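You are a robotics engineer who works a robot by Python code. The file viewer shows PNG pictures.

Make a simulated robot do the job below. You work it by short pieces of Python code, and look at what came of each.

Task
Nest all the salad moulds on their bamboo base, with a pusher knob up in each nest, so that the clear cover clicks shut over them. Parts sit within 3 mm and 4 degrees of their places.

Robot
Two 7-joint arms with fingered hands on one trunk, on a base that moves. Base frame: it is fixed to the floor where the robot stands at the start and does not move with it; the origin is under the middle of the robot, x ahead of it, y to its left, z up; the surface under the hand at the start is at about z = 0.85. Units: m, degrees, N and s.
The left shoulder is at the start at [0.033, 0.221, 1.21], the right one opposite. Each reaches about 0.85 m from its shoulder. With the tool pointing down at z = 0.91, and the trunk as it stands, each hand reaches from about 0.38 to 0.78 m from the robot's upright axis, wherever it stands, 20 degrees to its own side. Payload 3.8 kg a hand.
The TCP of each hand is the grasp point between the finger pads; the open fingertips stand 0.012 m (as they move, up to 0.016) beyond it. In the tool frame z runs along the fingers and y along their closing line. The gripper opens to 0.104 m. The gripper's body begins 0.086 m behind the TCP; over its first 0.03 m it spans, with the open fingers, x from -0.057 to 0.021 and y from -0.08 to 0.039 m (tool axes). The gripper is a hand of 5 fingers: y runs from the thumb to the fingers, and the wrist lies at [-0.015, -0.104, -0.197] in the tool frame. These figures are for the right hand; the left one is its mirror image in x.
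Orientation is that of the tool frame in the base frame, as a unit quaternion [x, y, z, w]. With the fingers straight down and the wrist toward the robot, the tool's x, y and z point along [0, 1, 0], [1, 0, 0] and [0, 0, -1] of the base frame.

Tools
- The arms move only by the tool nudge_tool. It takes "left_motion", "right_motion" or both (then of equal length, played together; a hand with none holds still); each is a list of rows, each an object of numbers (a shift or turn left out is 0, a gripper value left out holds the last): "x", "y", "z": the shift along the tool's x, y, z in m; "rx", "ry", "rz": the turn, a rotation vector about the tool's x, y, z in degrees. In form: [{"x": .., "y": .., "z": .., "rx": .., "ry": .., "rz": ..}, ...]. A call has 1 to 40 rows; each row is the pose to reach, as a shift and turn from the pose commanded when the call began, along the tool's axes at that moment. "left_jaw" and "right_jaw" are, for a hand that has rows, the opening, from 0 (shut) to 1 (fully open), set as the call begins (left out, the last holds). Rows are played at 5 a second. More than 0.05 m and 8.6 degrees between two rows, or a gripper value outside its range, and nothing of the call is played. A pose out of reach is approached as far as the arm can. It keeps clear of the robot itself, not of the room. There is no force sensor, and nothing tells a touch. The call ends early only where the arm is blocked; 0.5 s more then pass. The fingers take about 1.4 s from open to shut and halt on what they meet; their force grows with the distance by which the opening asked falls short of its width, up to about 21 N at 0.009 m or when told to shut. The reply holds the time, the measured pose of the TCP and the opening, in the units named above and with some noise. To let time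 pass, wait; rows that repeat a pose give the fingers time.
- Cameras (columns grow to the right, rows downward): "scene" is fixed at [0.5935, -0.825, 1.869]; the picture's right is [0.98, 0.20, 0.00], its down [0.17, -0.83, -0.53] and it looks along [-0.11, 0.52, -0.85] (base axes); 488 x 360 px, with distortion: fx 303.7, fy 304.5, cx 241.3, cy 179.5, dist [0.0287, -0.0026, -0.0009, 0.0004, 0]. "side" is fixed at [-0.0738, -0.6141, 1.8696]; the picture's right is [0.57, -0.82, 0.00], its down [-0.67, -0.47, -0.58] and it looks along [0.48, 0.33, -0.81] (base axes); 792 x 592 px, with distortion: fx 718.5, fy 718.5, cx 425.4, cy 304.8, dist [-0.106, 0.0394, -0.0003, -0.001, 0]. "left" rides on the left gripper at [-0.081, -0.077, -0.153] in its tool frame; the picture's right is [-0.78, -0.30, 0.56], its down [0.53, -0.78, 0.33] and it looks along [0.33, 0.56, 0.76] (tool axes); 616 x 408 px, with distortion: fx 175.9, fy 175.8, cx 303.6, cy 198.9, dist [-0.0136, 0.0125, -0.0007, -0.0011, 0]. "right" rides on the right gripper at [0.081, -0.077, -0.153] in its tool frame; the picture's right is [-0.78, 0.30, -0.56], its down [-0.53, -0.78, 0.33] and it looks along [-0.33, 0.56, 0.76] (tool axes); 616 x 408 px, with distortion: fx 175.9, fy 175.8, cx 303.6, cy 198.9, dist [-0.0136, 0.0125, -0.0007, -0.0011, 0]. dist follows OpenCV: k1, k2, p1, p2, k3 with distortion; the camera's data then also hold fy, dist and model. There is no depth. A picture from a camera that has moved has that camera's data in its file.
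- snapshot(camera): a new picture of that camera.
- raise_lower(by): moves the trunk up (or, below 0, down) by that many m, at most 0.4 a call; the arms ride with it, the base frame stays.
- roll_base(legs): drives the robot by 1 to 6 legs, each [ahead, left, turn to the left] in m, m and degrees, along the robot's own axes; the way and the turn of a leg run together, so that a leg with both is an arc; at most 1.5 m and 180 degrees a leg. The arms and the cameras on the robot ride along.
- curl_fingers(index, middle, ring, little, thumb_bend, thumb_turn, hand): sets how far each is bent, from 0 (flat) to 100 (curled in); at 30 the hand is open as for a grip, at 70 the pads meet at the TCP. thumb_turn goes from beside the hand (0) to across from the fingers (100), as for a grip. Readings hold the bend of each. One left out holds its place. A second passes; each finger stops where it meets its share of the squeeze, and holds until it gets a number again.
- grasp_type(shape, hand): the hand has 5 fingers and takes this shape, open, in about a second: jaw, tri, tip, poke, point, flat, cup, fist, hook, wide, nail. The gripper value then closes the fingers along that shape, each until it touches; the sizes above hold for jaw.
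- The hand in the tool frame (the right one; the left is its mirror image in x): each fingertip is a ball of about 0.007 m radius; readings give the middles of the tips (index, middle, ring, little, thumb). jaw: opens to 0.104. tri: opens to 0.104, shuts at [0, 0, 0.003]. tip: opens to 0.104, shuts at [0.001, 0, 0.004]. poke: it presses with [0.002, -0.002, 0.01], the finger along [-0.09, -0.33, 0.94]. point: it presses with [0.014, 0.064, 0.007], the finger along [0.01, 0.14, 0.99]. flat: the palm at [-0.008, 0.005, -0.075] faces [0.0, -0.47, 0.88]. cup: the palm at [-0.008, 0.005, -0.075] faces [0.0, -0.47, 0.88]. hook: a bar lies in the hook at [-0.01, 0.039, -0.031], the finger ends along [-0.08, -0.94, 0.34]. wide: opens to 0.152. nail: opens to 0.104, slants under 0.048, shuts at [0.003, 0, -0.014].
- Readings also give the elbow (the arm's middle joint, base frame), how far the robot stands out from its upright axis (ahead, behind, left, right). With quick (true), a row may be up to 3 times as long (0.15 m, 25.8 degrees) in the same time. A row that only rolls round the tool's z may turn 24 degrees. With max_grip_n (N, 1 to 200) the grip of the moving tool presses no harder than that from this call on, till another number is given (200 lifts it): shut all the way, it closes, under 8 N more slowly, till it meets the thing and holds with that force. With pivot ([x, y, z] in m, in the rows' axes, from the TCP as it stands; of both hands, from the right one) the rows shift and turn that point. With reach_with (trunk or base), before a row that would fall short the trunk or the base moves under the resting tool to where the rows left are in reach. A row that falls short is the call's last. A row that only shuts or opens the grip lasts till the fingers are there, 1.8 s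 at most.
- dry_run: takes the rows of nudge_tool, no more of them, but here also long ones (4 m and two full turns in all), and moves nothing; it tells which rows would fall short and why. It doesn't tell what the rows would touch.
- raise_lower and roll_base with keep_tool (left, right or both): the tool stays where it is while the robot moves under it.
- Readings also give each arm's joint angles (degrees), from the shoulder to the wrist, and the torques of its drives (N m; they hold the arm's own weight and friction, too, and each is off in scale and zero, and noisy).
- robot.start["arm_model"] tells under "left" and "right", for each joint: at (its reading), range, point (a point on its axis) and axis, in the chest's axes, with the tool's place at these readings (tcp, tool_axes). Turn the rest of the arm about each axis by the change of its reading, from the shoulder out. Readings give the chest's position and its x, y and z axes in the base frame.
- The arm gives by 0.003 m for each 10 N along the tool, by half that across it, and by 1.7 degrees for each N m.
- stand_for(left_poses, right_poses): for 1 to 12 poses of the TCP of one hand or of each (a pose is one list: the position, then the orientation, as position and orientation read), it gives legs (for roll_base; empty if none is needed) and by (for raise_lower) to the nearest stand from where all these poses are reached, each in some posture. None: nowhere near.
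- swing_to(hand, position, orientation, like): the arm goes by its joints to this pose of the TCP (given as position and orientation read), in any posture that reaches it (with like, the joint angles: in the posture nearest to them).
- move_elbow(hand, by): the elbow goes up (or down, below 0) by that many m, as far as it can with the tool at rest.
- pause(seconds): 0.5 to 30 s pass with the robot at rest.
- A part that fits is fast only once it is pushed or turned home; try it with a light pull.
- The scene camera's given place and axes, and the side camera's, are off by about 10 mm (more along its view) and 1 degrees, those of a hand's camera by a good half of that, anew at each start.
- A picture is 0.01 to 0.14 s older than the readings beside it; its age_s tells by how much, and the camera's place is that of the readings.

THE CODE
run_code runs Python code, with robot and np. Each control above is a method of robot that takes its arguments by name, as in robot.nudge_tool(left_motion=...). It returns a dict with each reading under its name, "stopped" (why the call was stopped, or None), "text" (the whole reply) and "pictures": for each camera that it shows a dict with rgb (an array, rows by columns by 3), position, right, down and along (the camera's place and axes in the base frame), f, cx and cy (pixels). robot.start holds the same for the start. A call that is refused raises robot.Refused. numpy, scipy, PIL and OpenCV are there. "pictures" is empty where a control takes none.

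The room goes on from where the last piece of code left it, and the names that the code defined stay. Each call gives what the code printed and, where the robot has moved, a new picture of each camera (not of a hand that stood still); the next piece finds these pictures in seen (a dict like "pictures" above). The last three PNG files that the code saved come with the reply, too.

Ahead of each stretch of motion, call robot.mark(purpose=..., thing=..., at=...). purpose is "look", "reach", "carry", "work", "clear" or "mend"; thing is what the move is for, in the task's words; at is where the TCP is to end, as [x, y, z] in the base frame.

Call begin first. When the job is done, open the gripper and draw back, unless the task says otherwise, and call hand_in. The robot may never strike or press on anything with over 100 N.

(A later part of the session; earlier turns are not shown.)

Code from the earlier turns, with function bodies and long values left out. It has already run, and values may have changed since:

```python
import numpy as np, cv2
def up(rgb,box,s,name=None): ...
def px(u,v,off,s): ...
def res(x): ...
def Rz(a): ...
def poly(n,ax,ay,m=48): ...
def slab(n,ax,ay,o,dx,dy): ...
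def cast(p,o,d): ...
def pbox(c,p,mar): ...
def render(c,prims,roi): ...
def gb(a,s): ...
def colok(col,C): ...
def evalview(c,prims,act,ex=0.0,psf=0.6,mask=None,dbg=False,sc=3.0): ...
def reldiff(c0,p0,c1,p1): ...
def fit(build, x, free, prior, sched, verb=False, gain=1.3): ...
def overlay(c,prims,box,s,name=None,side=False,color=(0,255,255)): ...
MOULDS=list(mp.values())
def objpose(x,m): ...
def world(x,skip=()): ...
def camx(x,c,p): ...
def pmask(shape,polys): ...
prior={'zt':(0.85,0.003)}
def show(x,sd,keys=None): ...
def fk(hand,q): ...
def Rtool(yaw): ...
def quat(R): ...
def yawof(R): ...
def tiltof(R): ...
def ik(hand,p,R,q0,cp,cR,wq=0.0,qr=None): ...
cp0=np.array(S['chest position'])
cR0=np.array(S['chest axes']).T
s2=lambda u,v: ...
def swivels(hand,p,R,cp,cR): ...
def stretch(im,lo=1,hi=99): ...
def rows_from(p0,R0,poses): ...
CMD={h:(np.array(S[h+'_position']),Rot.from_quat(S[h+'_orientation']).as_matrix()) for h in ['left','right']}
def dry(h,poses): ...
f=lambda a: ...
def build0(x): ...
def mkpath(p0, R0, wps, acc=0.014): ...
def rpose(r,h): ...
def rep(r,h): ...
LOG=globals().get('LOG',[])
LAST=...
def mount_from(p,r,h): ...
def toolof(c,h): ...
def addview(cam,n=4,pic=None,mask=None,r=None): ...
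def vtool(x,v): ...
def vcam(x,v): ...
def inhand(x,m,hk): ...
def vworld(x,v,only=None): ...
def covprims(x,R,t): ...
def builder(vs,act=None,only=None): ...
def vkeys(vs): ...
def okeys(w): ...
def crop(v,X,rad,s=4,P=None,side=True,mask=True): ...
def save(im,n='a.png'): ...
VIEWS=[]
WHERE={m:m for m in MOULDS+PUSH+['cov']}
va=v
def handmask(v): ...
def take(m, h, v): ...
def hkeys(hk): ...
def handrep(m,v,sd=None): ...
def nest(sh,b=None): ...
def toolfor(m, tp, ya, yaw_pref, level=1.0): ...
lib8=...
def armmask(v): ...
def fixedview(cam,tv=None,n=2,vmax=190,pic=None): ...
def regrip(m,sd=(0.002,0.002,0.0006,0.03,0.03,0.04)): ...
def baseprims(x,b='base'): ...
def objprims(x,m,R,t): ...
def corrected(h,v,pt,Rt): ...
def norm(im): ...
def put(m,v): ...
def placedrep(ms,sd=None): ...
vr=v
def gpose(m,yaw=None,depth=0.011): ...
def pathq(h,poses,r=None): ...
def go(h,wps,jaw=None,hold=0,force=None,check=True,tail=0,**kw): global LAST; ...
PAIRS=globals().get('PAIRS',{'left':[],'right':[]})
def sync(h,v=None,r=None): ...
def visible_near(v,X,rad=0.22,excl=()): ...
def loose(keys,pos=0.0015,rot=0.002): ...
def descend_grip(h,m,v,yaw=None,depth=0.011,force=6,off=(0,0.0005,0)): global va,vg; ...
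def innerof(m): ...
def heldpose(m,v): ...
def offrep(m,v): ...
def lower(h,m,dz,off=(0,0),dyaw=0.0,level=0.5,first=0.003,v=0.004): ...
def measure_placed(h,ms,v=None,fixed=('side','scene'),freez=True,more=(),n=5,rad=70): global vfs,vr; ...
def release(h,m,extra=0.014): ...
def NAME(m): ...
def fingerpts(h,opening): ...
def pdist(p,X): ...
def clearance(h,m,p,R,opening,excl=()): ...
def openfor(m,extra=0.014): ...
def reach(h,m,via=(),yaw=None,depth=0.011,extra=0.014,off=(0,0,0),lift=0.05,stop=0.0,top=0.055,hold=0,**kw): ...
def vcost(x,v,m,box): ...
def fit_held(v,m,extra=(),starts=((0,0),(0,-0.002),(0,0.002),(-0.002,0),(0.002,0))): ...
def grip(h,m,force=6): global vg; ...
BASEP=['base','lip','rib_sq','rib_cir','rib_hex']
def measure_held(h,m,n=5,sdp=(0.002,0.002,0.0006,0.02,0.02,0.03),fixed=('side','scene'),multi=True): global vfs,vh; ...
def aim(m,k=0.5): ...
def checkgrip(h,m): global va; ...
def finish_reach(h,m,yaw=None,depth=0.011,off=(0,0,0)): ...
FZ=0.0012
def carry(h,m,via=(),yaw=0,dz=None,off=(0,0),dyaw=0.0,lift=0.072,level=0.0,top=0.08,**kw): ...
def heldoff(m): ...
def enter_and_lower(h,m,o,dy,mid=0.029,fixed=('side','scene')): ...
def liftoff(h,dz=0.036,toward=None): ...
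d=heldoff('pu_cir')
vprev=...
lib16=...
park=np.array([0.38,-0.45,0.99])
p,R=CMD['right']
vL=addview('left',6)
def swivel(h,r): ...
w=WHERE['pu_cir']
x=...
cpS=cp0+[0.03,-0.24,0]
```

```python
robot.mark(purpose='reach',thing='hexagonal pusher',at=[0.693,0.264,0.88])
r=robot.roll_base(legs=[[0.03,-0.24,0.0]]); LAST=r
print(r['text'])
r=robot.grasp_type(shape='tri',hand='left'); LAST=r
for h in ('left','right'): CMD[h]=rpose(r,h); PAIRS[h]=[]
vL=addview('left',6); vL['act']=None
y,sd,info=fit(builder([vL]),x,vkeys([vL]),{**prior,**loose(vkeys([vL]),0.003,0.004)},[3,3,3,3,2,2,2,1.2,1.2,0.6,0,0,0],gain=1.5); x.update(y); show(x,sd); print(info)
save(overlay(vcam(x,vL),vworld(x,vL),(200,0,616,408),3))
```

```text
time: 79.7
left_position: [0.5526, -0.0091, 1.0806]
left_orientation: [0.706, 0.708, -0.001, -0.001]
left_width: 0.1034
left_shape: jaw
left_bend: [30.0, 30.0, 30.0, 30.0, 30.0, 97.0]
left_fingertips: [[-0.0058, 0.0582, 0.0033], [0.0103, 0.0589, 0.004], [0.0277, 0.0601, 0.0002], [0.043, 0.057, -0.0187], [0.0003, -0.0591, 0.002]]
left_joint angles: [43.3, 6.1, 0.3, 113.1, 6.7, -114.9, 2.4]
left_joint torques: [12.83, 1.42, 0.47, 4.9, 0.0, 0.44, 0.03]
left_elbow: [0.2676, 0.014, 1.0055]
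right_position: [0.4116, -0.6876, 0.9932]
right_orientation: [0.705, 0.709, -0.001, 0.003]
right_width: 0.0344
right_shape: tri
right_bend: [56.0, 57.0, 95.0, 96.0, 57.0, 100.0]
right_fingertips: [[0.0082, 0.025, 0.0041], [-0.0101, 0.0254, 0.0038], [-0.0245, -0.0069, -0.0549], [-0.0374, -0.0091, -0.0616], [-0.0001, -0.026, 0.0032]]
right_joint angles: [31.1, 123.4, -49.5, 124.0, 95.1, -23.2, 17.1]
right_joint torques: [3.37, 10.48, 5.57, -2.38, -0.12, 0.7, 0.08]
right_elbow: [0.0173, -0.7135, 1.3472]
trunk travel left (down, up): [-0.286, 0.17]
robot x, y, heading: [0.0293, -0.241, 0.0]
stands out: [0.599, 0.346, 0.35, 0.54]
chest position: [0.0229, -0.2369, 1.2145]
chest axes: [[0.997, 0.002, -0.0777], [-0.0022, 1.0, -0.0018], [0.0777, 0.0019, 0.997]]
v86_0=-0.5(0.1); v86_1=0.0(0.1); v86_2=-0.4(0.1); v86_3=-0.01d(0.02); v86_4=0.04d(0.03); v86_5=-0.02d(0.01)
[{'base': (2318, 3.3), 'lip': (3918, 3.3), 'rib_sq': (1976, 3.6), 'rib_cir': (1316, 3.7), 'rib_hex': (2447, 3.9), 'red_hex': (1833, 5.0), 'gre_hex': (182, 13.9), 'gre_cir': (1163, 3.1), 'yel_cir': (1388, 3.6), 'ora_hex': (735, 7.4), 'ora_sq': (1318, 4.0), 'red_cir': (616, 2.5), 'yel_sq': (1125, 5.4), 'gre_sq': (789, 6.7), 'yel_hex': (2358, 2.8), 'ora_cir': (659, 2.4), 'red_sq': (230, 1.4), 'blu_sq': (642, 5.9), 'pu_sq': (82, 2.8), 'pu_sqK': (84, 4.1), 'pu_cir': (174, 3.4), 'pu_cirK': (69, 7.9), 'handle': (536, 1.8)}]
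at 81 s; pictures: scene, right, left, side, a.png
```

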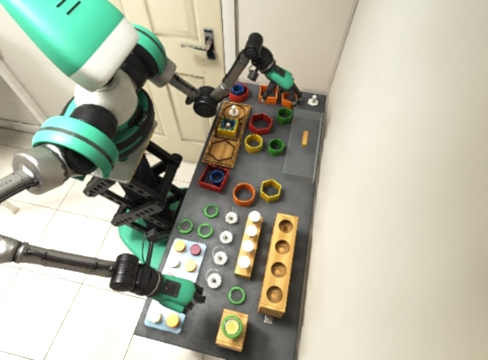

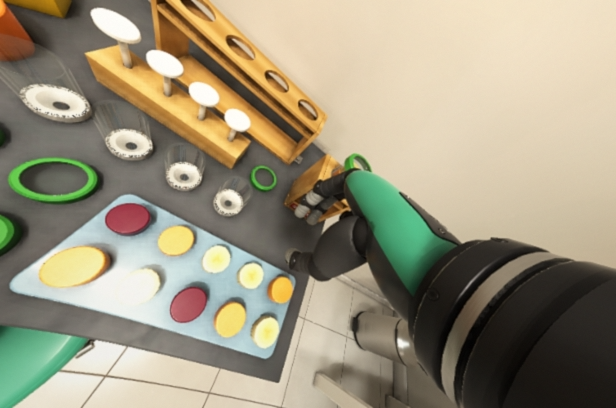

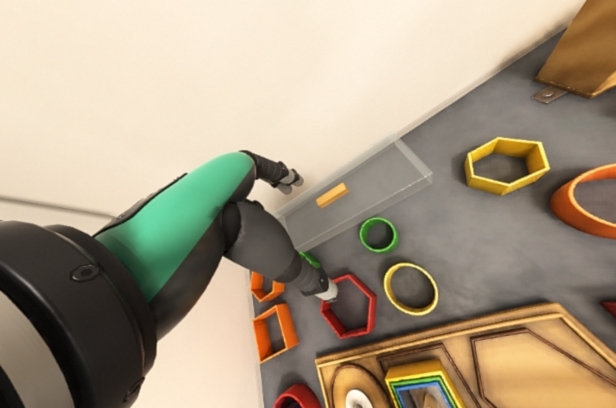

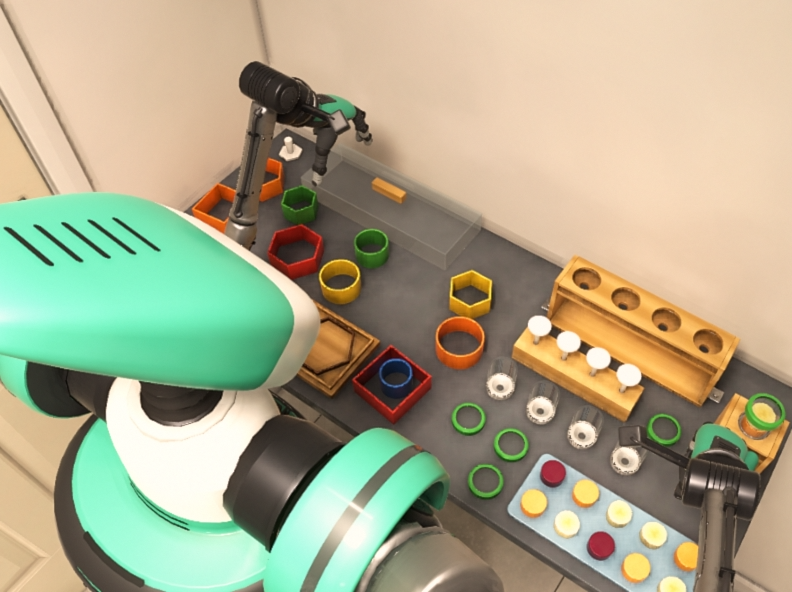

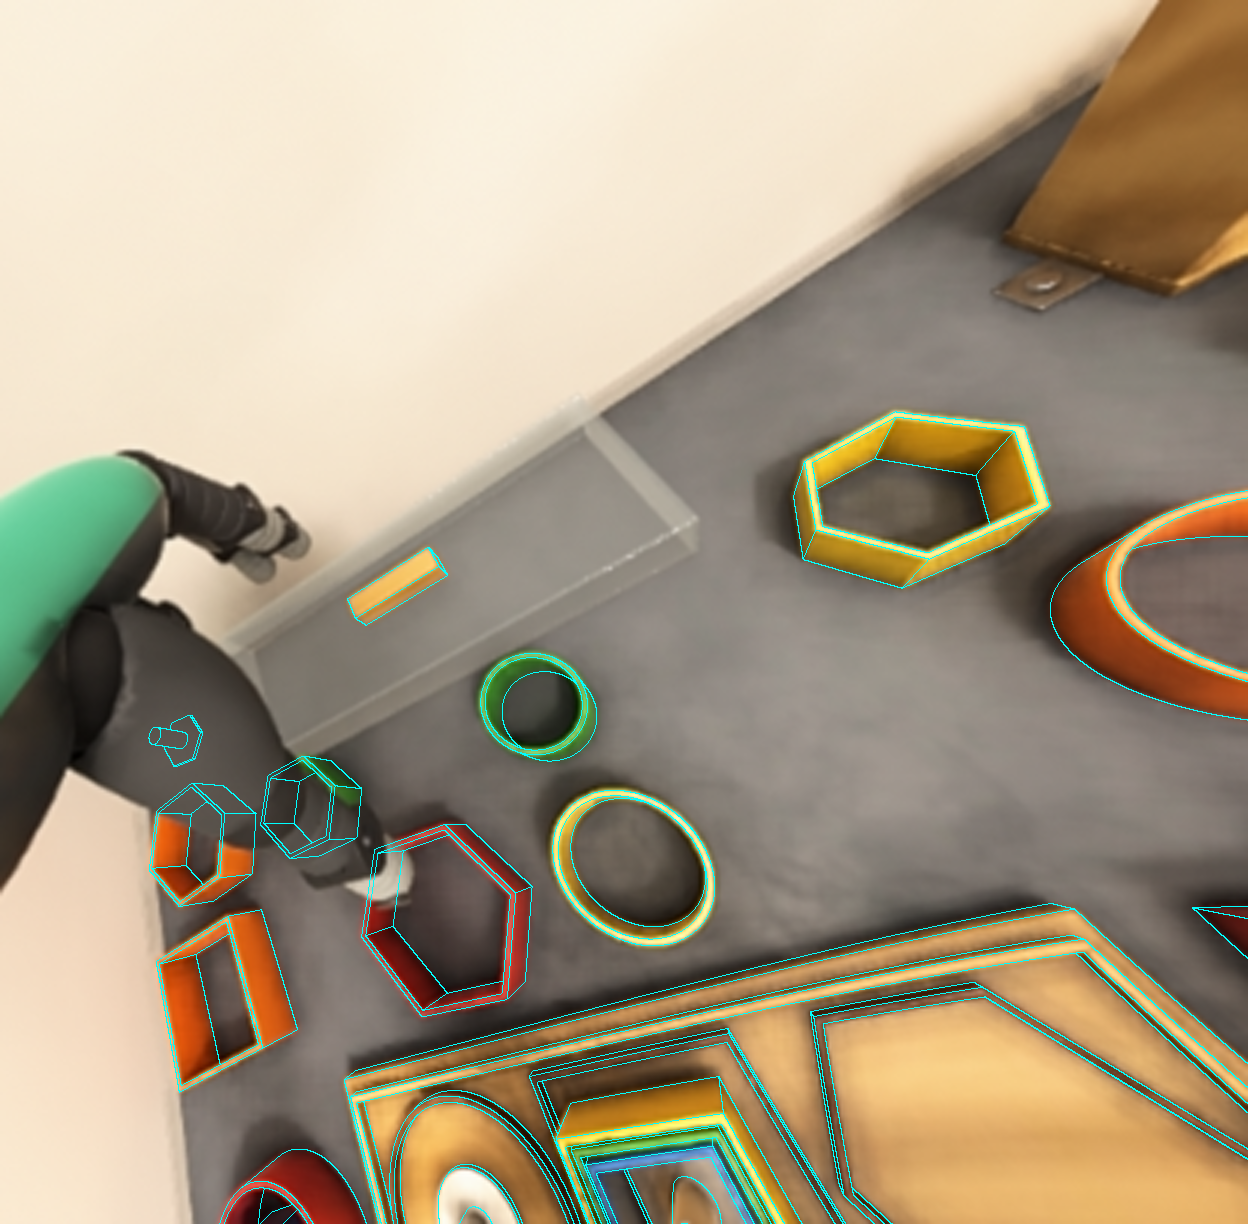

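```python
v_=va; c=vcam(x,v_); p,R=vtool(x,v_); print(v_['r']['right_fingertips'])
im=up(c.rgb,(280,150,380,250),10)
for yy in np.arange(0.0,0.071,0.01):
    for zz in np.arange(-0.08,0.011,0.01):
        uv=(c.proj(p+R@[0.012,yy,zz])-[280,150]+0.5)*10
        cv2.circle(im,(int(uv[0]),int(uv[1])),3,(255,0,0) if abs(yy-0.05)>1e-6 else (0,255,255),-1)
        if abs(zz)<1e-6 or abs(zz+0.04)<1e-6: cv2.putText(im,'%d,%d'%(round(yy*1000),round(zz*1000)),(int(uv[0])+3,int(uv[1])),0,0.45,(255,255,0),1)
save(im)
L={'side':[px(200,30,(230,30),6),px(297,540,(230,30),6)],'right':[px(745-600,20,(20,0),6),px(925-600,350,(20,0),6)],'scene':[px(1062-600,750-720,(280,0),6),px(900-600,1230-720,(280,0),6)]}
A=[];b=[]
for (cn,l),vi in zip(L.items(),(0,3,1)):
    c=vcam(x,VIEWS[vi])
    for uv in l:
        d=c.ray(uv); n=np.array([-d[1],d[0]]); n/=np.linalg.norm(n); A.append(n); b.append(n@c.t[:2])
print('wall corner',np.linalg.lstsq(np.array(A),np.array(b),rcond=None)[0])
c=vcam(x,VIEWS[1]); sce=seen['scene']; c2=c.mod(np.zeros(6)); c2.rgb=sce['rgb']; save(up(sce['rgb'],(160,10,240,80),10),'b.png')
for uv in [(181,44),(208,47)]:
    d=c.ray(np.array(uv,float)); print([c.t+d*(yy-c.t[1])/d[1] for yy in (0.35,0.30)])
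```

```text
[[0.0091, 0.0251, 0.0039], [-0.0093, 0.025, 0.0044], [-0.0258, -0.0066, -0.0553], [-0.0363, -0.0082, -0.061], [0.0002, -0.0257, 0.0023]]
wall corner [0.7586 0.3528]
[array([0.0555, 0.35  , 0.9949]), array([0.0784, 0.3   , 1.0317])]
[array([0.1839, 0.35  , 0.9991]), array([0.2013, 0.3   , 1.0357])]
at 81 s; pictures: a.png, b.png
```

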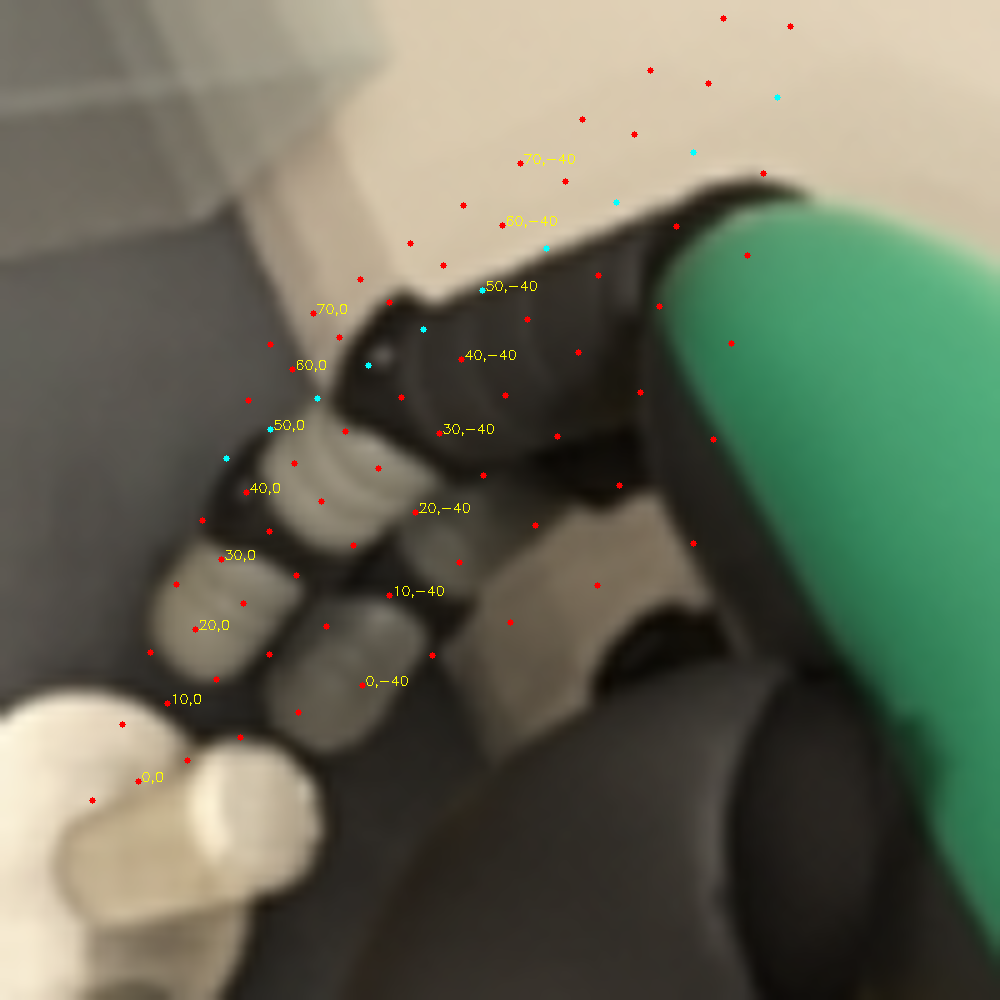

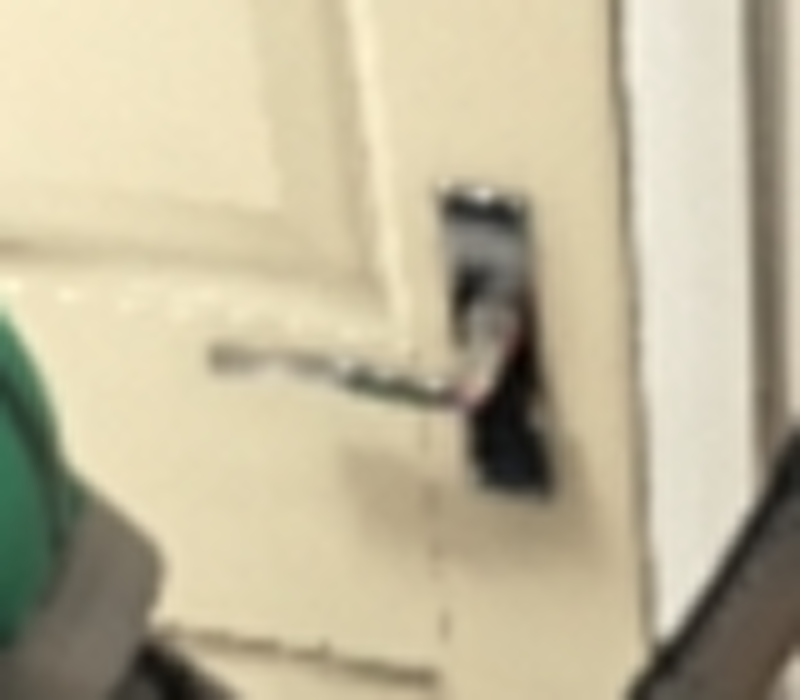

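```python
lib23=r'''
def fingerpts(h,opening):
    sg=1 if h=='right' else -1; t=opening/2+0.007; P=[]; e=t-0.025
    for xx,ex in ((0.009,0),(-0.0085,0.003)):
        A=np.array([t,0.0035]); B=A+[0.013-0.22*e+ex/2,-0.006-0.25*e]; C=np.array([0.05+0.38*e+ex,-0.022-0.35*e])
        for s in np.linspace(0,1,4): P.append((xx*sg,*(A+(B-A)*s),0.007+0.0005*s)); P.append((xx*sg,*(B+(C-B)*s),0.0075+0.001*s))
    for s in np.linspace(0,1,5): P.append((0,-t-0.001-0.007*s,0.003-0.02*s,0.007+0.004*s))
    return np.array(P)
'''
open('lib23.py','w').write(lib23); exec(lib23)
sync('left',vL)
pg,Rg=gpose('pu_hex',42)
reach('left','pu_hex',yaw=42,extra=0.012,lift=0,via=[(np.array([0.66,0.225,0.985]),Rtool(38),0.04,0.04)],stop=0.03,top=0.055,off=(0,-0.0005,0))
print(swivel('left',LAST),LAST['chest position'])
to=checkgrip('left','pu_hex'); save(crop(va,vtool(x,va)[0]+[0,0,-0.03],70,5),'c.png')
```

```text
sync: actual-cmd mm [0. 0. 0.] deg [-0.  0.  0.]
clearance [(28.0, 'ora_hex'), (70.4, 'cover'), (99.7, 'gre_hex')]
t=83.5 left stopped=None p=[0.6942 0.2623 0.9104] yaw=41.59 tilt=[-0.16  0.2 ] err_mm=[ 1.6 -1.7  0.1] err_deg=[-0.16  0.2  -0.41] w=0.0343 q=[59, 22, 4, 44, -5, -67, 24] elbow=[0.2981, 0.0931, 1.0779]
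(9.4, 0.088) [0.0235, -0.2397, 1.2136]
  sync: actual-cmd mm [ 0.9 -0.5  0.1] deg [-0.    0.22  0.06]
  view shift [ 3.11 -1.79  0.53  0.05  0.02 -0.06] obj shift [-0.03  0.14 -0.  ] (470, 4.3)
  in tool mm [ 3.2 -0.1 59.7]
at 84 s; pictures: scene, left, side, c.png
```

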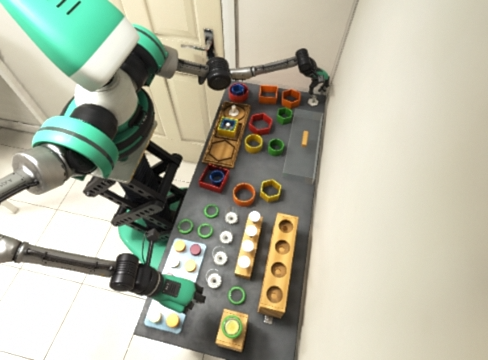

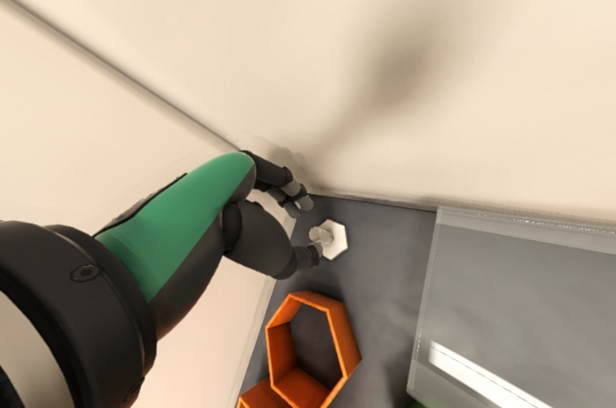

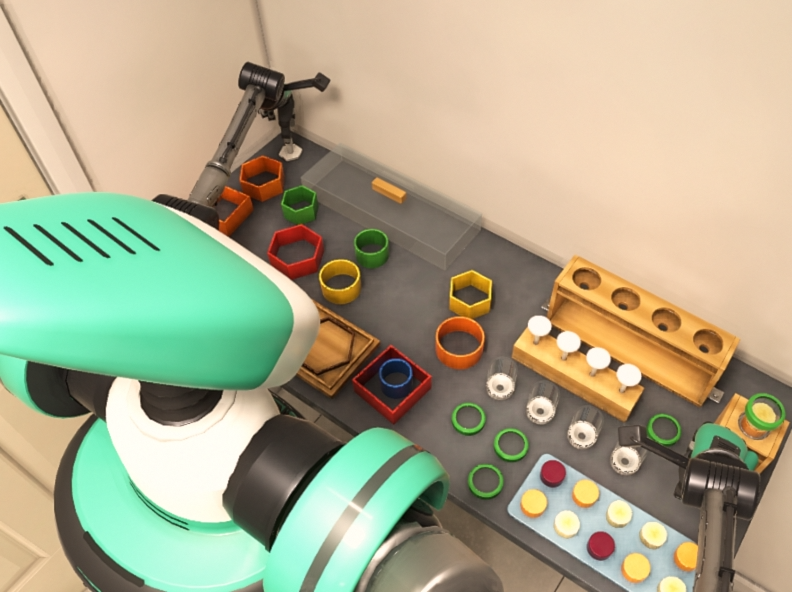

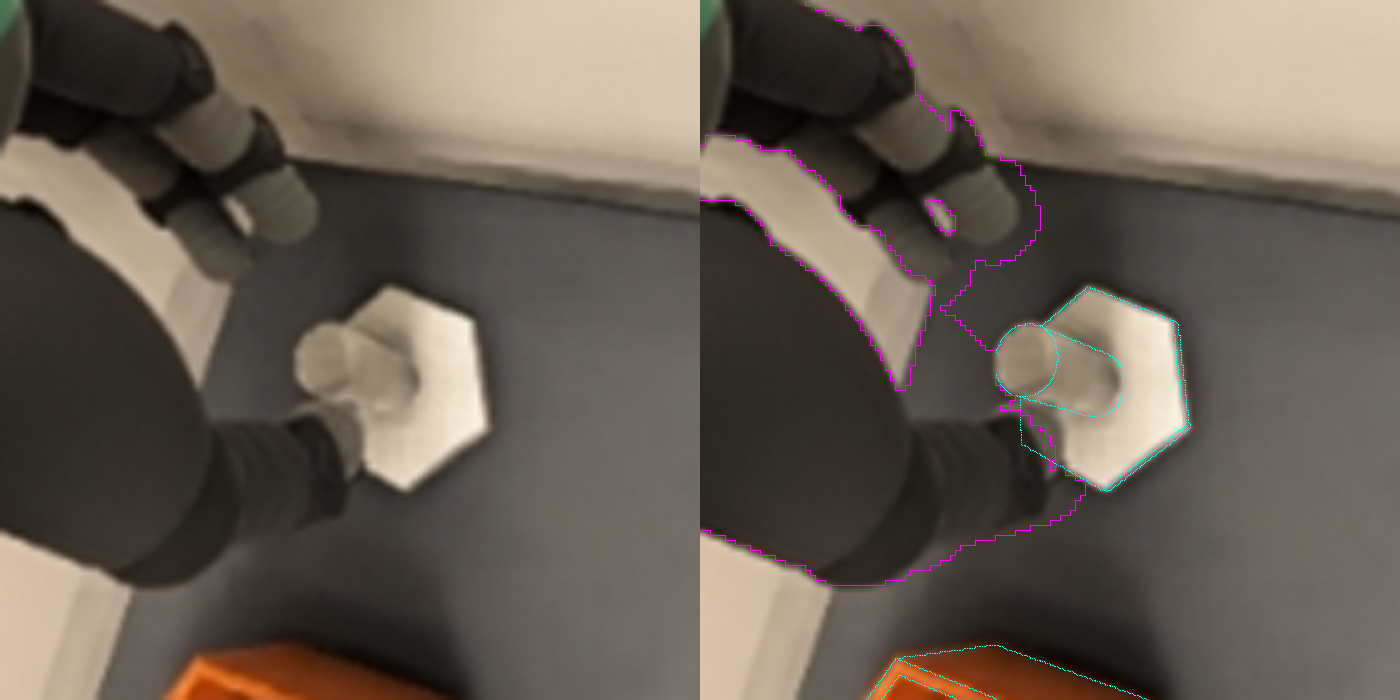

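```python
def tipsimg(v,rad=45,s=8):
    h=v['cam']; c=vcam(x,v); p,R=vtool(x,v); uv=c.proj(p); x0,y0=int(uv[0]-rad),int(uv[1]-rad); im=up(c.rgb,(x0,y0,x0+2*rad,y0+2*rad),s)
    im=np.clip(im.astype(float)*1.5,0,255).astype(np.uint8)
    for i in (0,1,4):
        X=p+R@np.array(v['r'][h+'_fingertips'][i]); u=(c.proj(X)-[x0,y0]+0.5)*s; rr=c.fx*0.007/np.linalg.norm(X-c.t)*s*1.03
        cv2.circle(im,(int(u[0]),int(u[1])),int(rr),(0,255,255),1)
    return im
vaR=[v_ for v_ in VIEWS if v_['cam']=='right' and abs(v_['r']['time']-64.3)<0.05][0]
save(np.hstack([tipsimg(va),tipsimg(vaR)]))
for v_ in VIEWS:
    if v_['cam']=='left': print(v_['id'],toolof(v_['c0'],'left')[0]-np.array(v_['r']['left_position']),vtool(x,v_)[0]-np.array(v_['r']['left_position']))
D=np.array([np.r_[toolof(v_['c0'],'right')[0]-np.array(v_['r']['right_position']),vtool(x,v_)[0]-np.array(v_['r']['right_position'])] for v_ in VIEWS[55:] if v_['cam']=='right'])*1000; print(np.round(D,1))
```

```text
v2_ [-0.0002  0.001  -0.0008] [-0.0002  0.0012 -0.0009]
v85_ [-0.0001  0.0009 -0.0008] [-0.0002  0.0013 -0.0011]
v86_ [ 0.0011  0.0003 -0.0004] [ 0.0006  0.0003 -0.0008]
v87_ [-0.0019  0.0018 -0.0008] [ 0.0012 -0.     -0.0003]
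[[ 0.1  0.5  0.7 -0.2  0.3  0. ]
 [ 1.2  1.9  0.2  1.5  1.2 -0.3]
 [ 1.2  2.   0.2  1.6  1.2 -0.3]
 [ 0.2 -0.5 -0.3  1.5  1.8 -0.4]
 [ 0.5  1.2  0.3  0.4  1.7 -0.7]
 [ 1.1  2.4  0.8  1.6  2.8  0. ]
 [ 1.1  2.5  0.7  1.6  2.8  0. ]
 [-0.1  1.5 -0.3  0.8  1.5 -0.1]
 [-0.   1.5 -0.4  0.8  1.5 -0. ]
 [ 0.3  2.6  0.2  1.1  2.3 -1.1]
 [ 0.2  0.  -0.2  1.3  1.5 -0.8]
 [ 0.2  0.1 -0.2  1.3  1.3 -0.8]]
at 84 s; pictures: a.png
```

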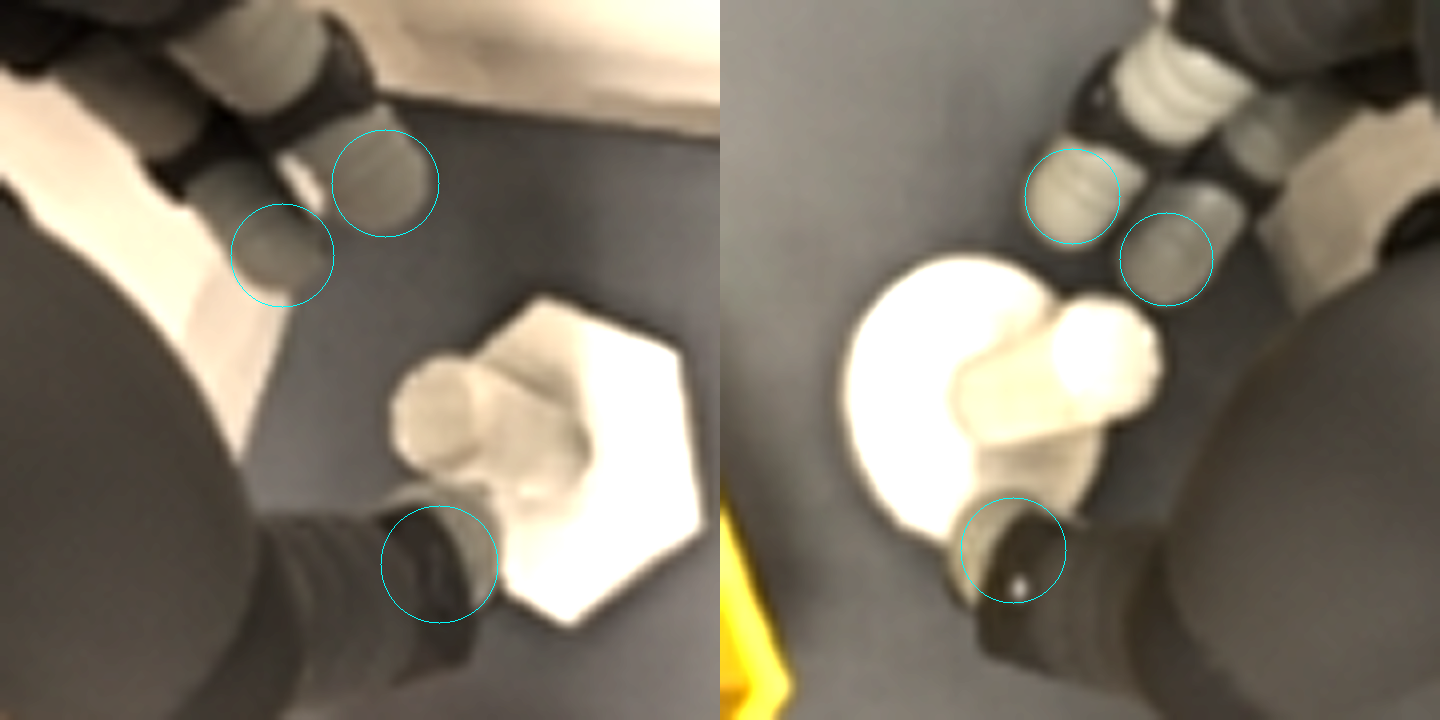

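```python
finish_reach('left','pu_hex',42,0.011,(0.0003,-0.0003,0))
to=checkgrip('left','pu_hex'); save(crop(va,vtool(x,va)[0]+[0,0,-0.01],50,7),'c.png')
if np.abs(to[:2]).max()<0.002: grip('left','pu_hex',force=6)
```

```text
t=84.7 left stopped=None p=[0.6922 0.2658 0.8802] yaw=42.20 tilt=[ 0.01 -0.26] err_mm=[ 0.6  0.8 -0. ] err_deg=[ 0.01 -0.04  0.26] w=0.0343 q=[57, 22, 4, 42, -6, -62, 26] elbow=[0.2928, 0.0908, 1.0695]
  sync: actual-cmd mm [1.  0.2 0.2] deg [-0.03  0.05  0.31]
  view shift [ 2.18 -0.56  0.74  0.04  0.06  0.  ] obj shift [ 0.2   0.04 -0.16] (430, 6.7)
  in tool mm [-0.6 -0.5 30.2]
t=86.2 left stopped=None p=[0.6912 0.268  0.8807] yaw=42.20 tilt=[ 0.01 -0.26] err_mm=[-0.8  2.9  0.3] err_deg=[0.01 0.01 0.19] w=0.0061 q=[56, 22, 4, 42, -5, -62, 26] elbow=[0.2933, 0.089, 1.0656]
   [[-0.0087, 0.0114, 0.0036], [0.0087, 0.0069, 0.0045], [0.0252, -0.0067, -0.0554], [0.0359, -0.0076, -0.0618], [-0.0002, -0.0142, 0.003]]
  starts: cost [16, 59, 0, 56, 12, 9, 19, 18, 1] pick 2 spread mm [0.3 0.2]
pu_hex in hand mm [-1.02  1.7  30.1 ] rot [-1.36  0.06 -0.64] | world [0.6942 0.2659 0.8502] yaw -7.71 lean(x,y) [-0.91 -1.05]
at 86 s; pictures: scene, left, side, c.png, a.png
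```

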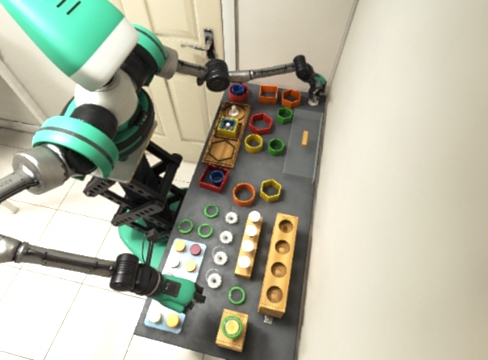

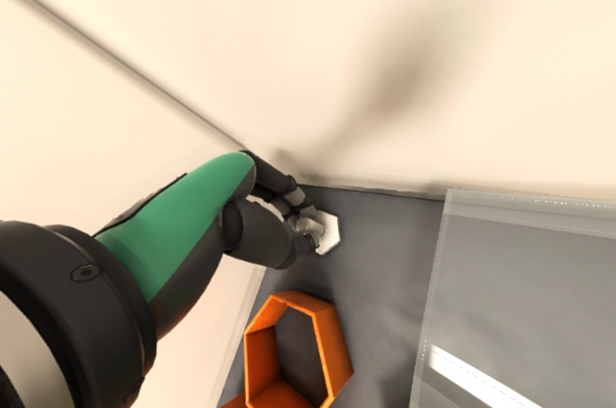

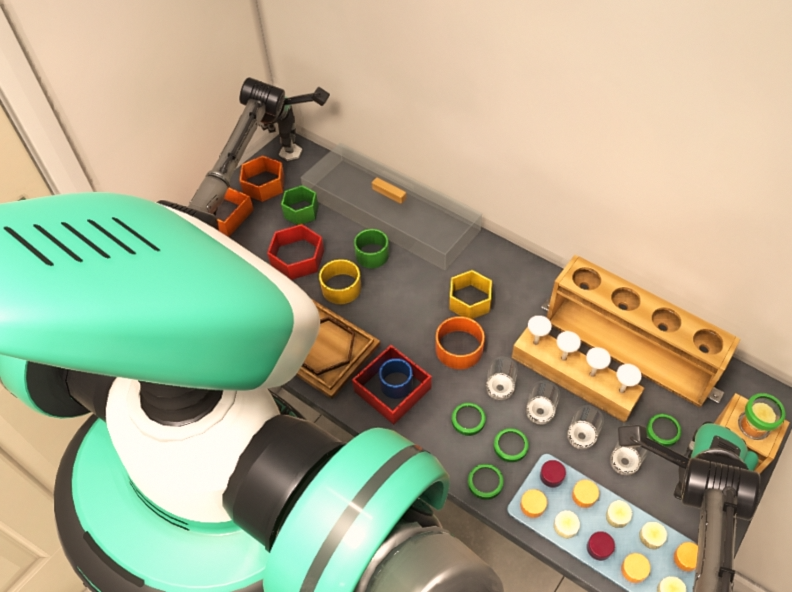

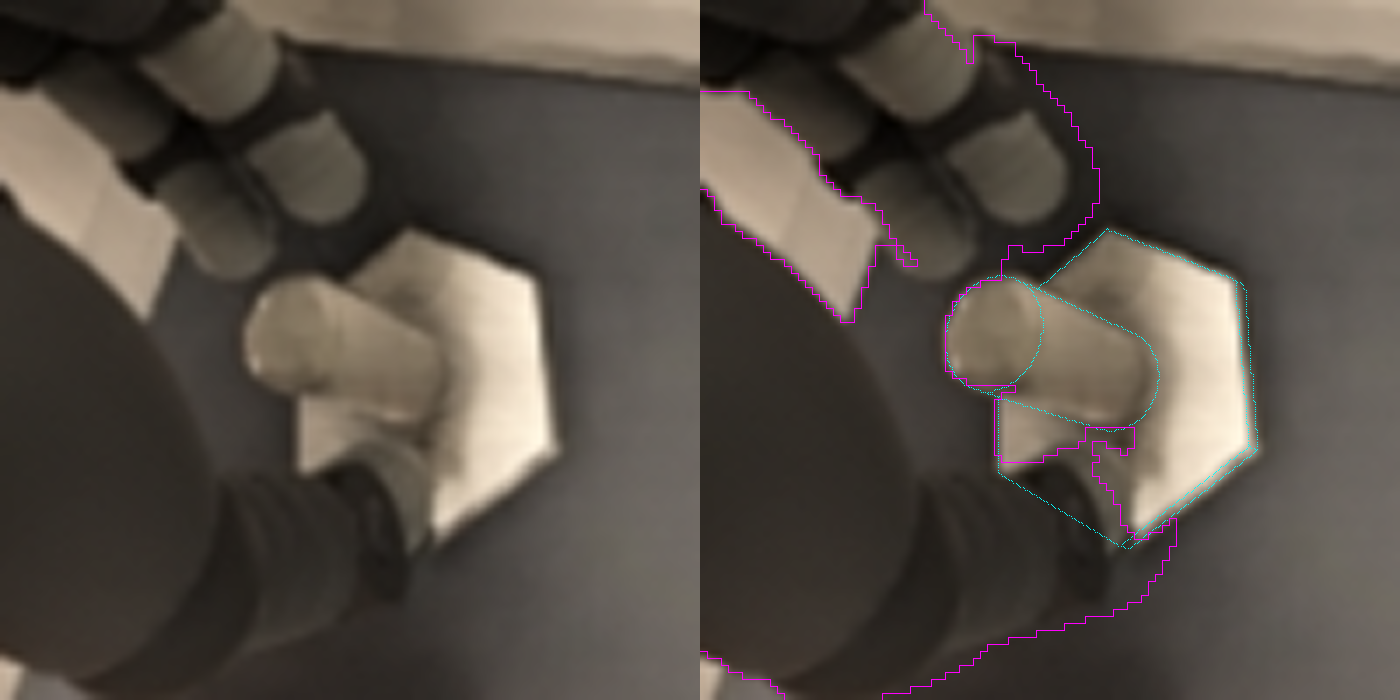

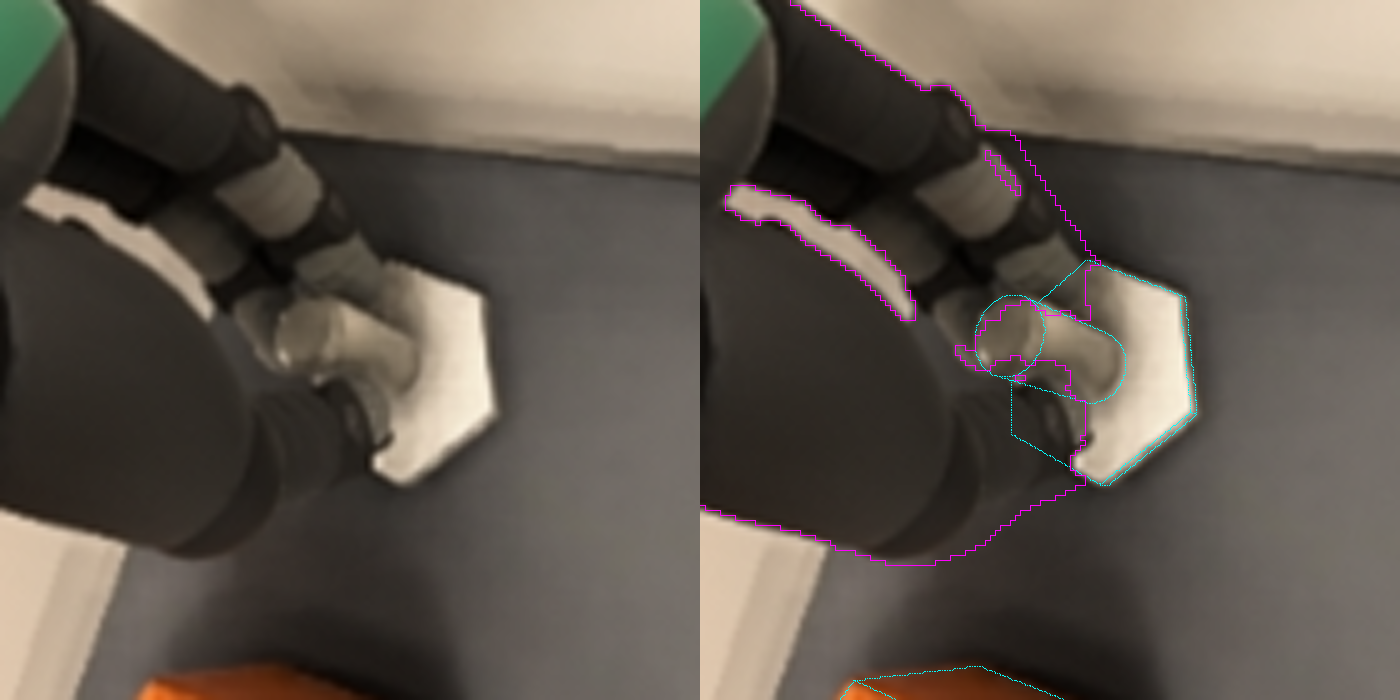

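```python
N,na=nest('hex'); robot.mark(purpose='carry',thing='hexagonal pusher',at=(N+[0,0,0.031]).tolist())
p,R=CMD['left']
go('left',[(p+[-0.002,-0.002,0.07],R,0.022,0.018),(np.array([0.53,0.06,0.958]),Rtool(15),0.045,0)])
r=robot.raise_lower(by=0.14,keep_tool='left'); LAST=r; rep(r,'left'); print(r['text'])
print(swivel('left',r))
```

```text
t=88.9 left stopped=None p=[0.528  0.061  0.9595] yaw=15.37 tilt=[ 0.09 -0.07] err_mm=[-2.   1.   1.5] err_deg=[ 0.09 -0.07  0.37] w=0.0059 q=[20, 15, 4, 118, 6, -98, 14] elbow=[0.167, 0.0587, 0.9471]
t=91.6 left stopped=None p=[0.5273 0.0603 0.9578] yaw=15.28 tilt=[0.14 0.18] err_mm=[-2.7  0.3 -0.2] err_deg=[0.14 0.18 0.27] w=0.0041 q=[7, 13, 1, 102, 3, -73, 16] elbow=[0.1056, 0.0488, 1.0765]
time: 91.6
left_position: [0.5273, 0.0603, 0.9578]
left_orientation: [0.607, 0.795, 0.0, -0.002]
left_width: 0.0041
left_shape: tri
left_bend: [67.0, 70.0, 100.0, 100.0, 68.0, 100.0]
left_fingertips: [[-0.0087, 0.0114, 0.0036], [0.008, 0.006, 0.0045], [0.025, -0.0042, -0.0647], [0.0372, -0.006, -0.0701], [-0.0001, -0.0139, 0.0032]]
left_joint angles: [7.2, 13.1, 1.2, 101.9, 3.1, -73.4, 16.5]
left_joint torques: [9.94, 4.39, 1.45, 8.21, -0.22, 0.3, 0.05]
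left_elbow: [0.1056, 0.0488, 1.0765]
right_position: [0.4106, -0.6893, 1.1302]
right_orientation: [0.705, 0.709, -0.001, 0.002]
right_width: 0.0344
right_shape: tri
right_bend: [56.0, 57.0, 95.0, 96.0, 57.0, 100.0]
right_fingertips: [[0.0082, 0.025, 0.0041], [-0.0101, 0.0254, 0.0038], [-0.0245, -0.0069, -0.0549], [-0.0374, -0.0091, -0.0616], [-0.0001, -0.026, 0.0032]]
right_joint angles: [32.5, 115.2, -50.4, 120.4, 88.6, -30.6, 19.7]
right_joint torques: [4.68, 10.35, 6.25, -1.67, -0.01, 0.57, -0.01]
right_elbow: [0.0034, -0.735, 1.4527]
trunk travel left (down, up): [-0.426, 0.03]
robot x, y, heading: [0.0293, -0.2409, 0.0]
stands out: [0.545, 0.346, 0.365, 0.56]
chest position: [0.0024, -0.2415, 1.3559]
chest axes: [[1.0, 0.0021, -0.0035], [-0.0021, 1.0, 0.0], [0.0035, 0.0, 1.0]]
(14.5, 0.221)
at 92 s; pictures: scene, right, left, side
```

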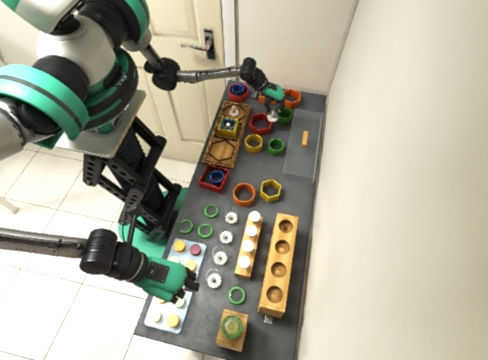

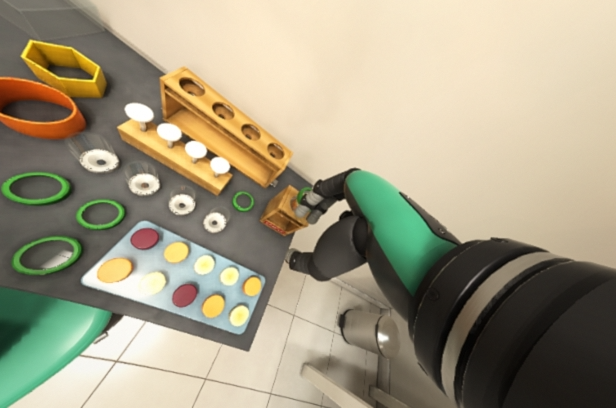

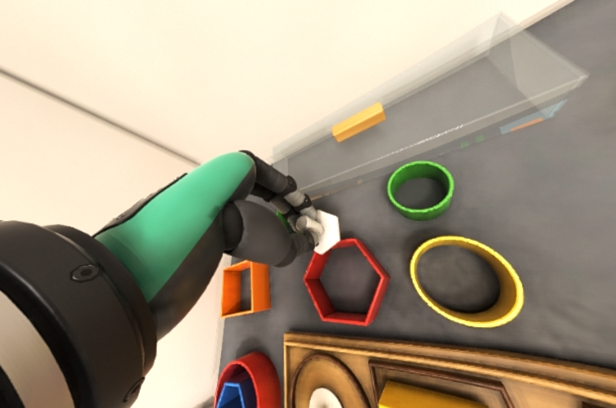

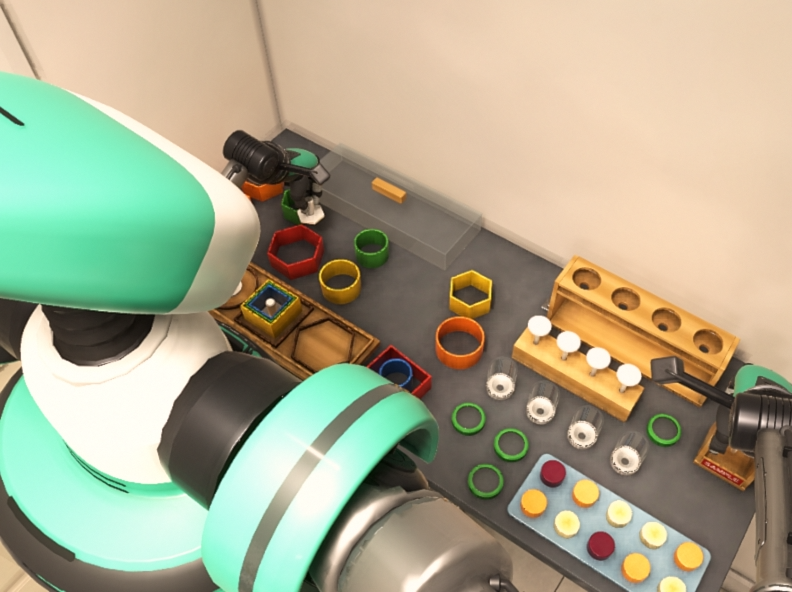

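```python
BODY={'side':pmask((592,792),[[(0,60),(100,88),(240,175),(264,235),(245,295),(215,315),(270,335),(300,372),(345,360),(400,370),(442,425),(440,470),(520,560),(520,592),(0,592)]])}
lib8=lib8.replace("    caps(m,cp+[0,0,-0.25],cp+[0,0,0.33],0.15,0.14)\n","    if v['cam'] in BODY: m|=BODY[v['cam']]\n").replace("caps(m,pj[1]+[0,0,0.03],pj[1]+[0,0,0.03],0.135,0.135); ","")
open('lib8.py','w').write(lib8); exec(lib8)
vt=addview('left',4); vt['vmax']=90; vt['mask']=handmask(vt); hk=regrip('pu_hex'); vt['where']=dict(WHERE); vt['act']=BASEP+MOULDS
x.update(fit(builder([vt]),x,vkeys([vt]),{**prior,**loose(vkeys([vt]))},[3,3,2,2,1.2,1.2,0.6,0.6,0,0],gain=1.5)[0]); fit_held(vt,'pu_hex'); handrep('pu_hex',vt)
print([round(x[k]*1000,2) for k in vkeys([vt])])
PAIRS['left']=[]; sync('left',vt); vcal=[vL,vt]
N,na=nest('hex'); pt,Rt=toolfor('pu_hex',N+[0,0,FZ+0.012],na,-10,level=0); print(pt,yawof(Rt))
go('left',[(pt+[0,0,0.052],Rt,0.045,0.012),(pt+[0,0,0.012],Rt,0.012,0.002),(pt,Rt,0.006,0)]); print(swivel('left',LAST),LAST['left_fingertips'])
measure_held('left','pu_hex')
```

```text
starts: cost [14, 53, 22, 58, 11, 10, 26, 32, 0] pick 8 spread mm [0.2 0.2]
pu_hex in hand mm [-1.27  1.81 29.67] rot [-1.45 -0.36 -0.68] | world [0.5307 0.0598 0.9284] yaw -34.59 lean(x,y) [-1.23 -0.33] 
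[np.float64(0.22), np.float64(-0.59), np.float64(0.93), np.float64(0.73), np.float64(-0.14), np.float64(0.76)]
  sync: actual-cmd mm [0. 0. 0.] deg [ 0. -0. -0.]
[ 0.3508 -0.1038  0.909 ] -10.806558268609978
t=94.5 left stopped=None p=[ 0.35   -0.1033  0.9096] yaw=-11.03 tilt=[-0.32  0.03] err_mm=[-0.8  0.5  0.6] err_deg=[-0.32  0.03 -0.23] w=0.0041 q=[-26, 14, -15, 128, 0, -62, 11] elbow=[-0.0575, 0.046, 1.0881]
(9.1, 0.263) [[-0.0087, 0.0114, 0.0036], [0.008, 0.006, 0.0045], [0.025, -0.0042, -0.0647], [0.0372, -0.006, -0.0701], [-0.0001, -0.0139, 0.0032]]
  starts: cost [15, 15, 0, 26, 9, 1, 15, 0, 0] pick 8 spread mm [0.2 0.1]
hand only:  bottom off nest mm [-1.87  2.87 13.57] yaw -0.04 lean [-1.36  0.54]
pu_hex in hand mm [-0.58  2.75 29.84] rot [-1.22  0.28 -0.52] | world [ 0.3506 -0.1026  0.8806] yaw -61.20 lean(x,y) [-1.22  0.15] sd [0.23 0.31 0.49 0.98 0.91 0.94]
  bottom off nest mm [-1.72  2.83 13.35] yaw -0.39 lean [-1.22  0.15]
  view shift [-1.96  0.51 -0.06 -0.16 -0.07  0.  ] [(202, 2.7), (122, 3.0), (137, 9.4)]
  sync: actual-cmd mm [-1.   0.9  0.4] deg [-0.19 -0.1   0.05]
at 94 s; pictures: scene, left, side, a.png
```

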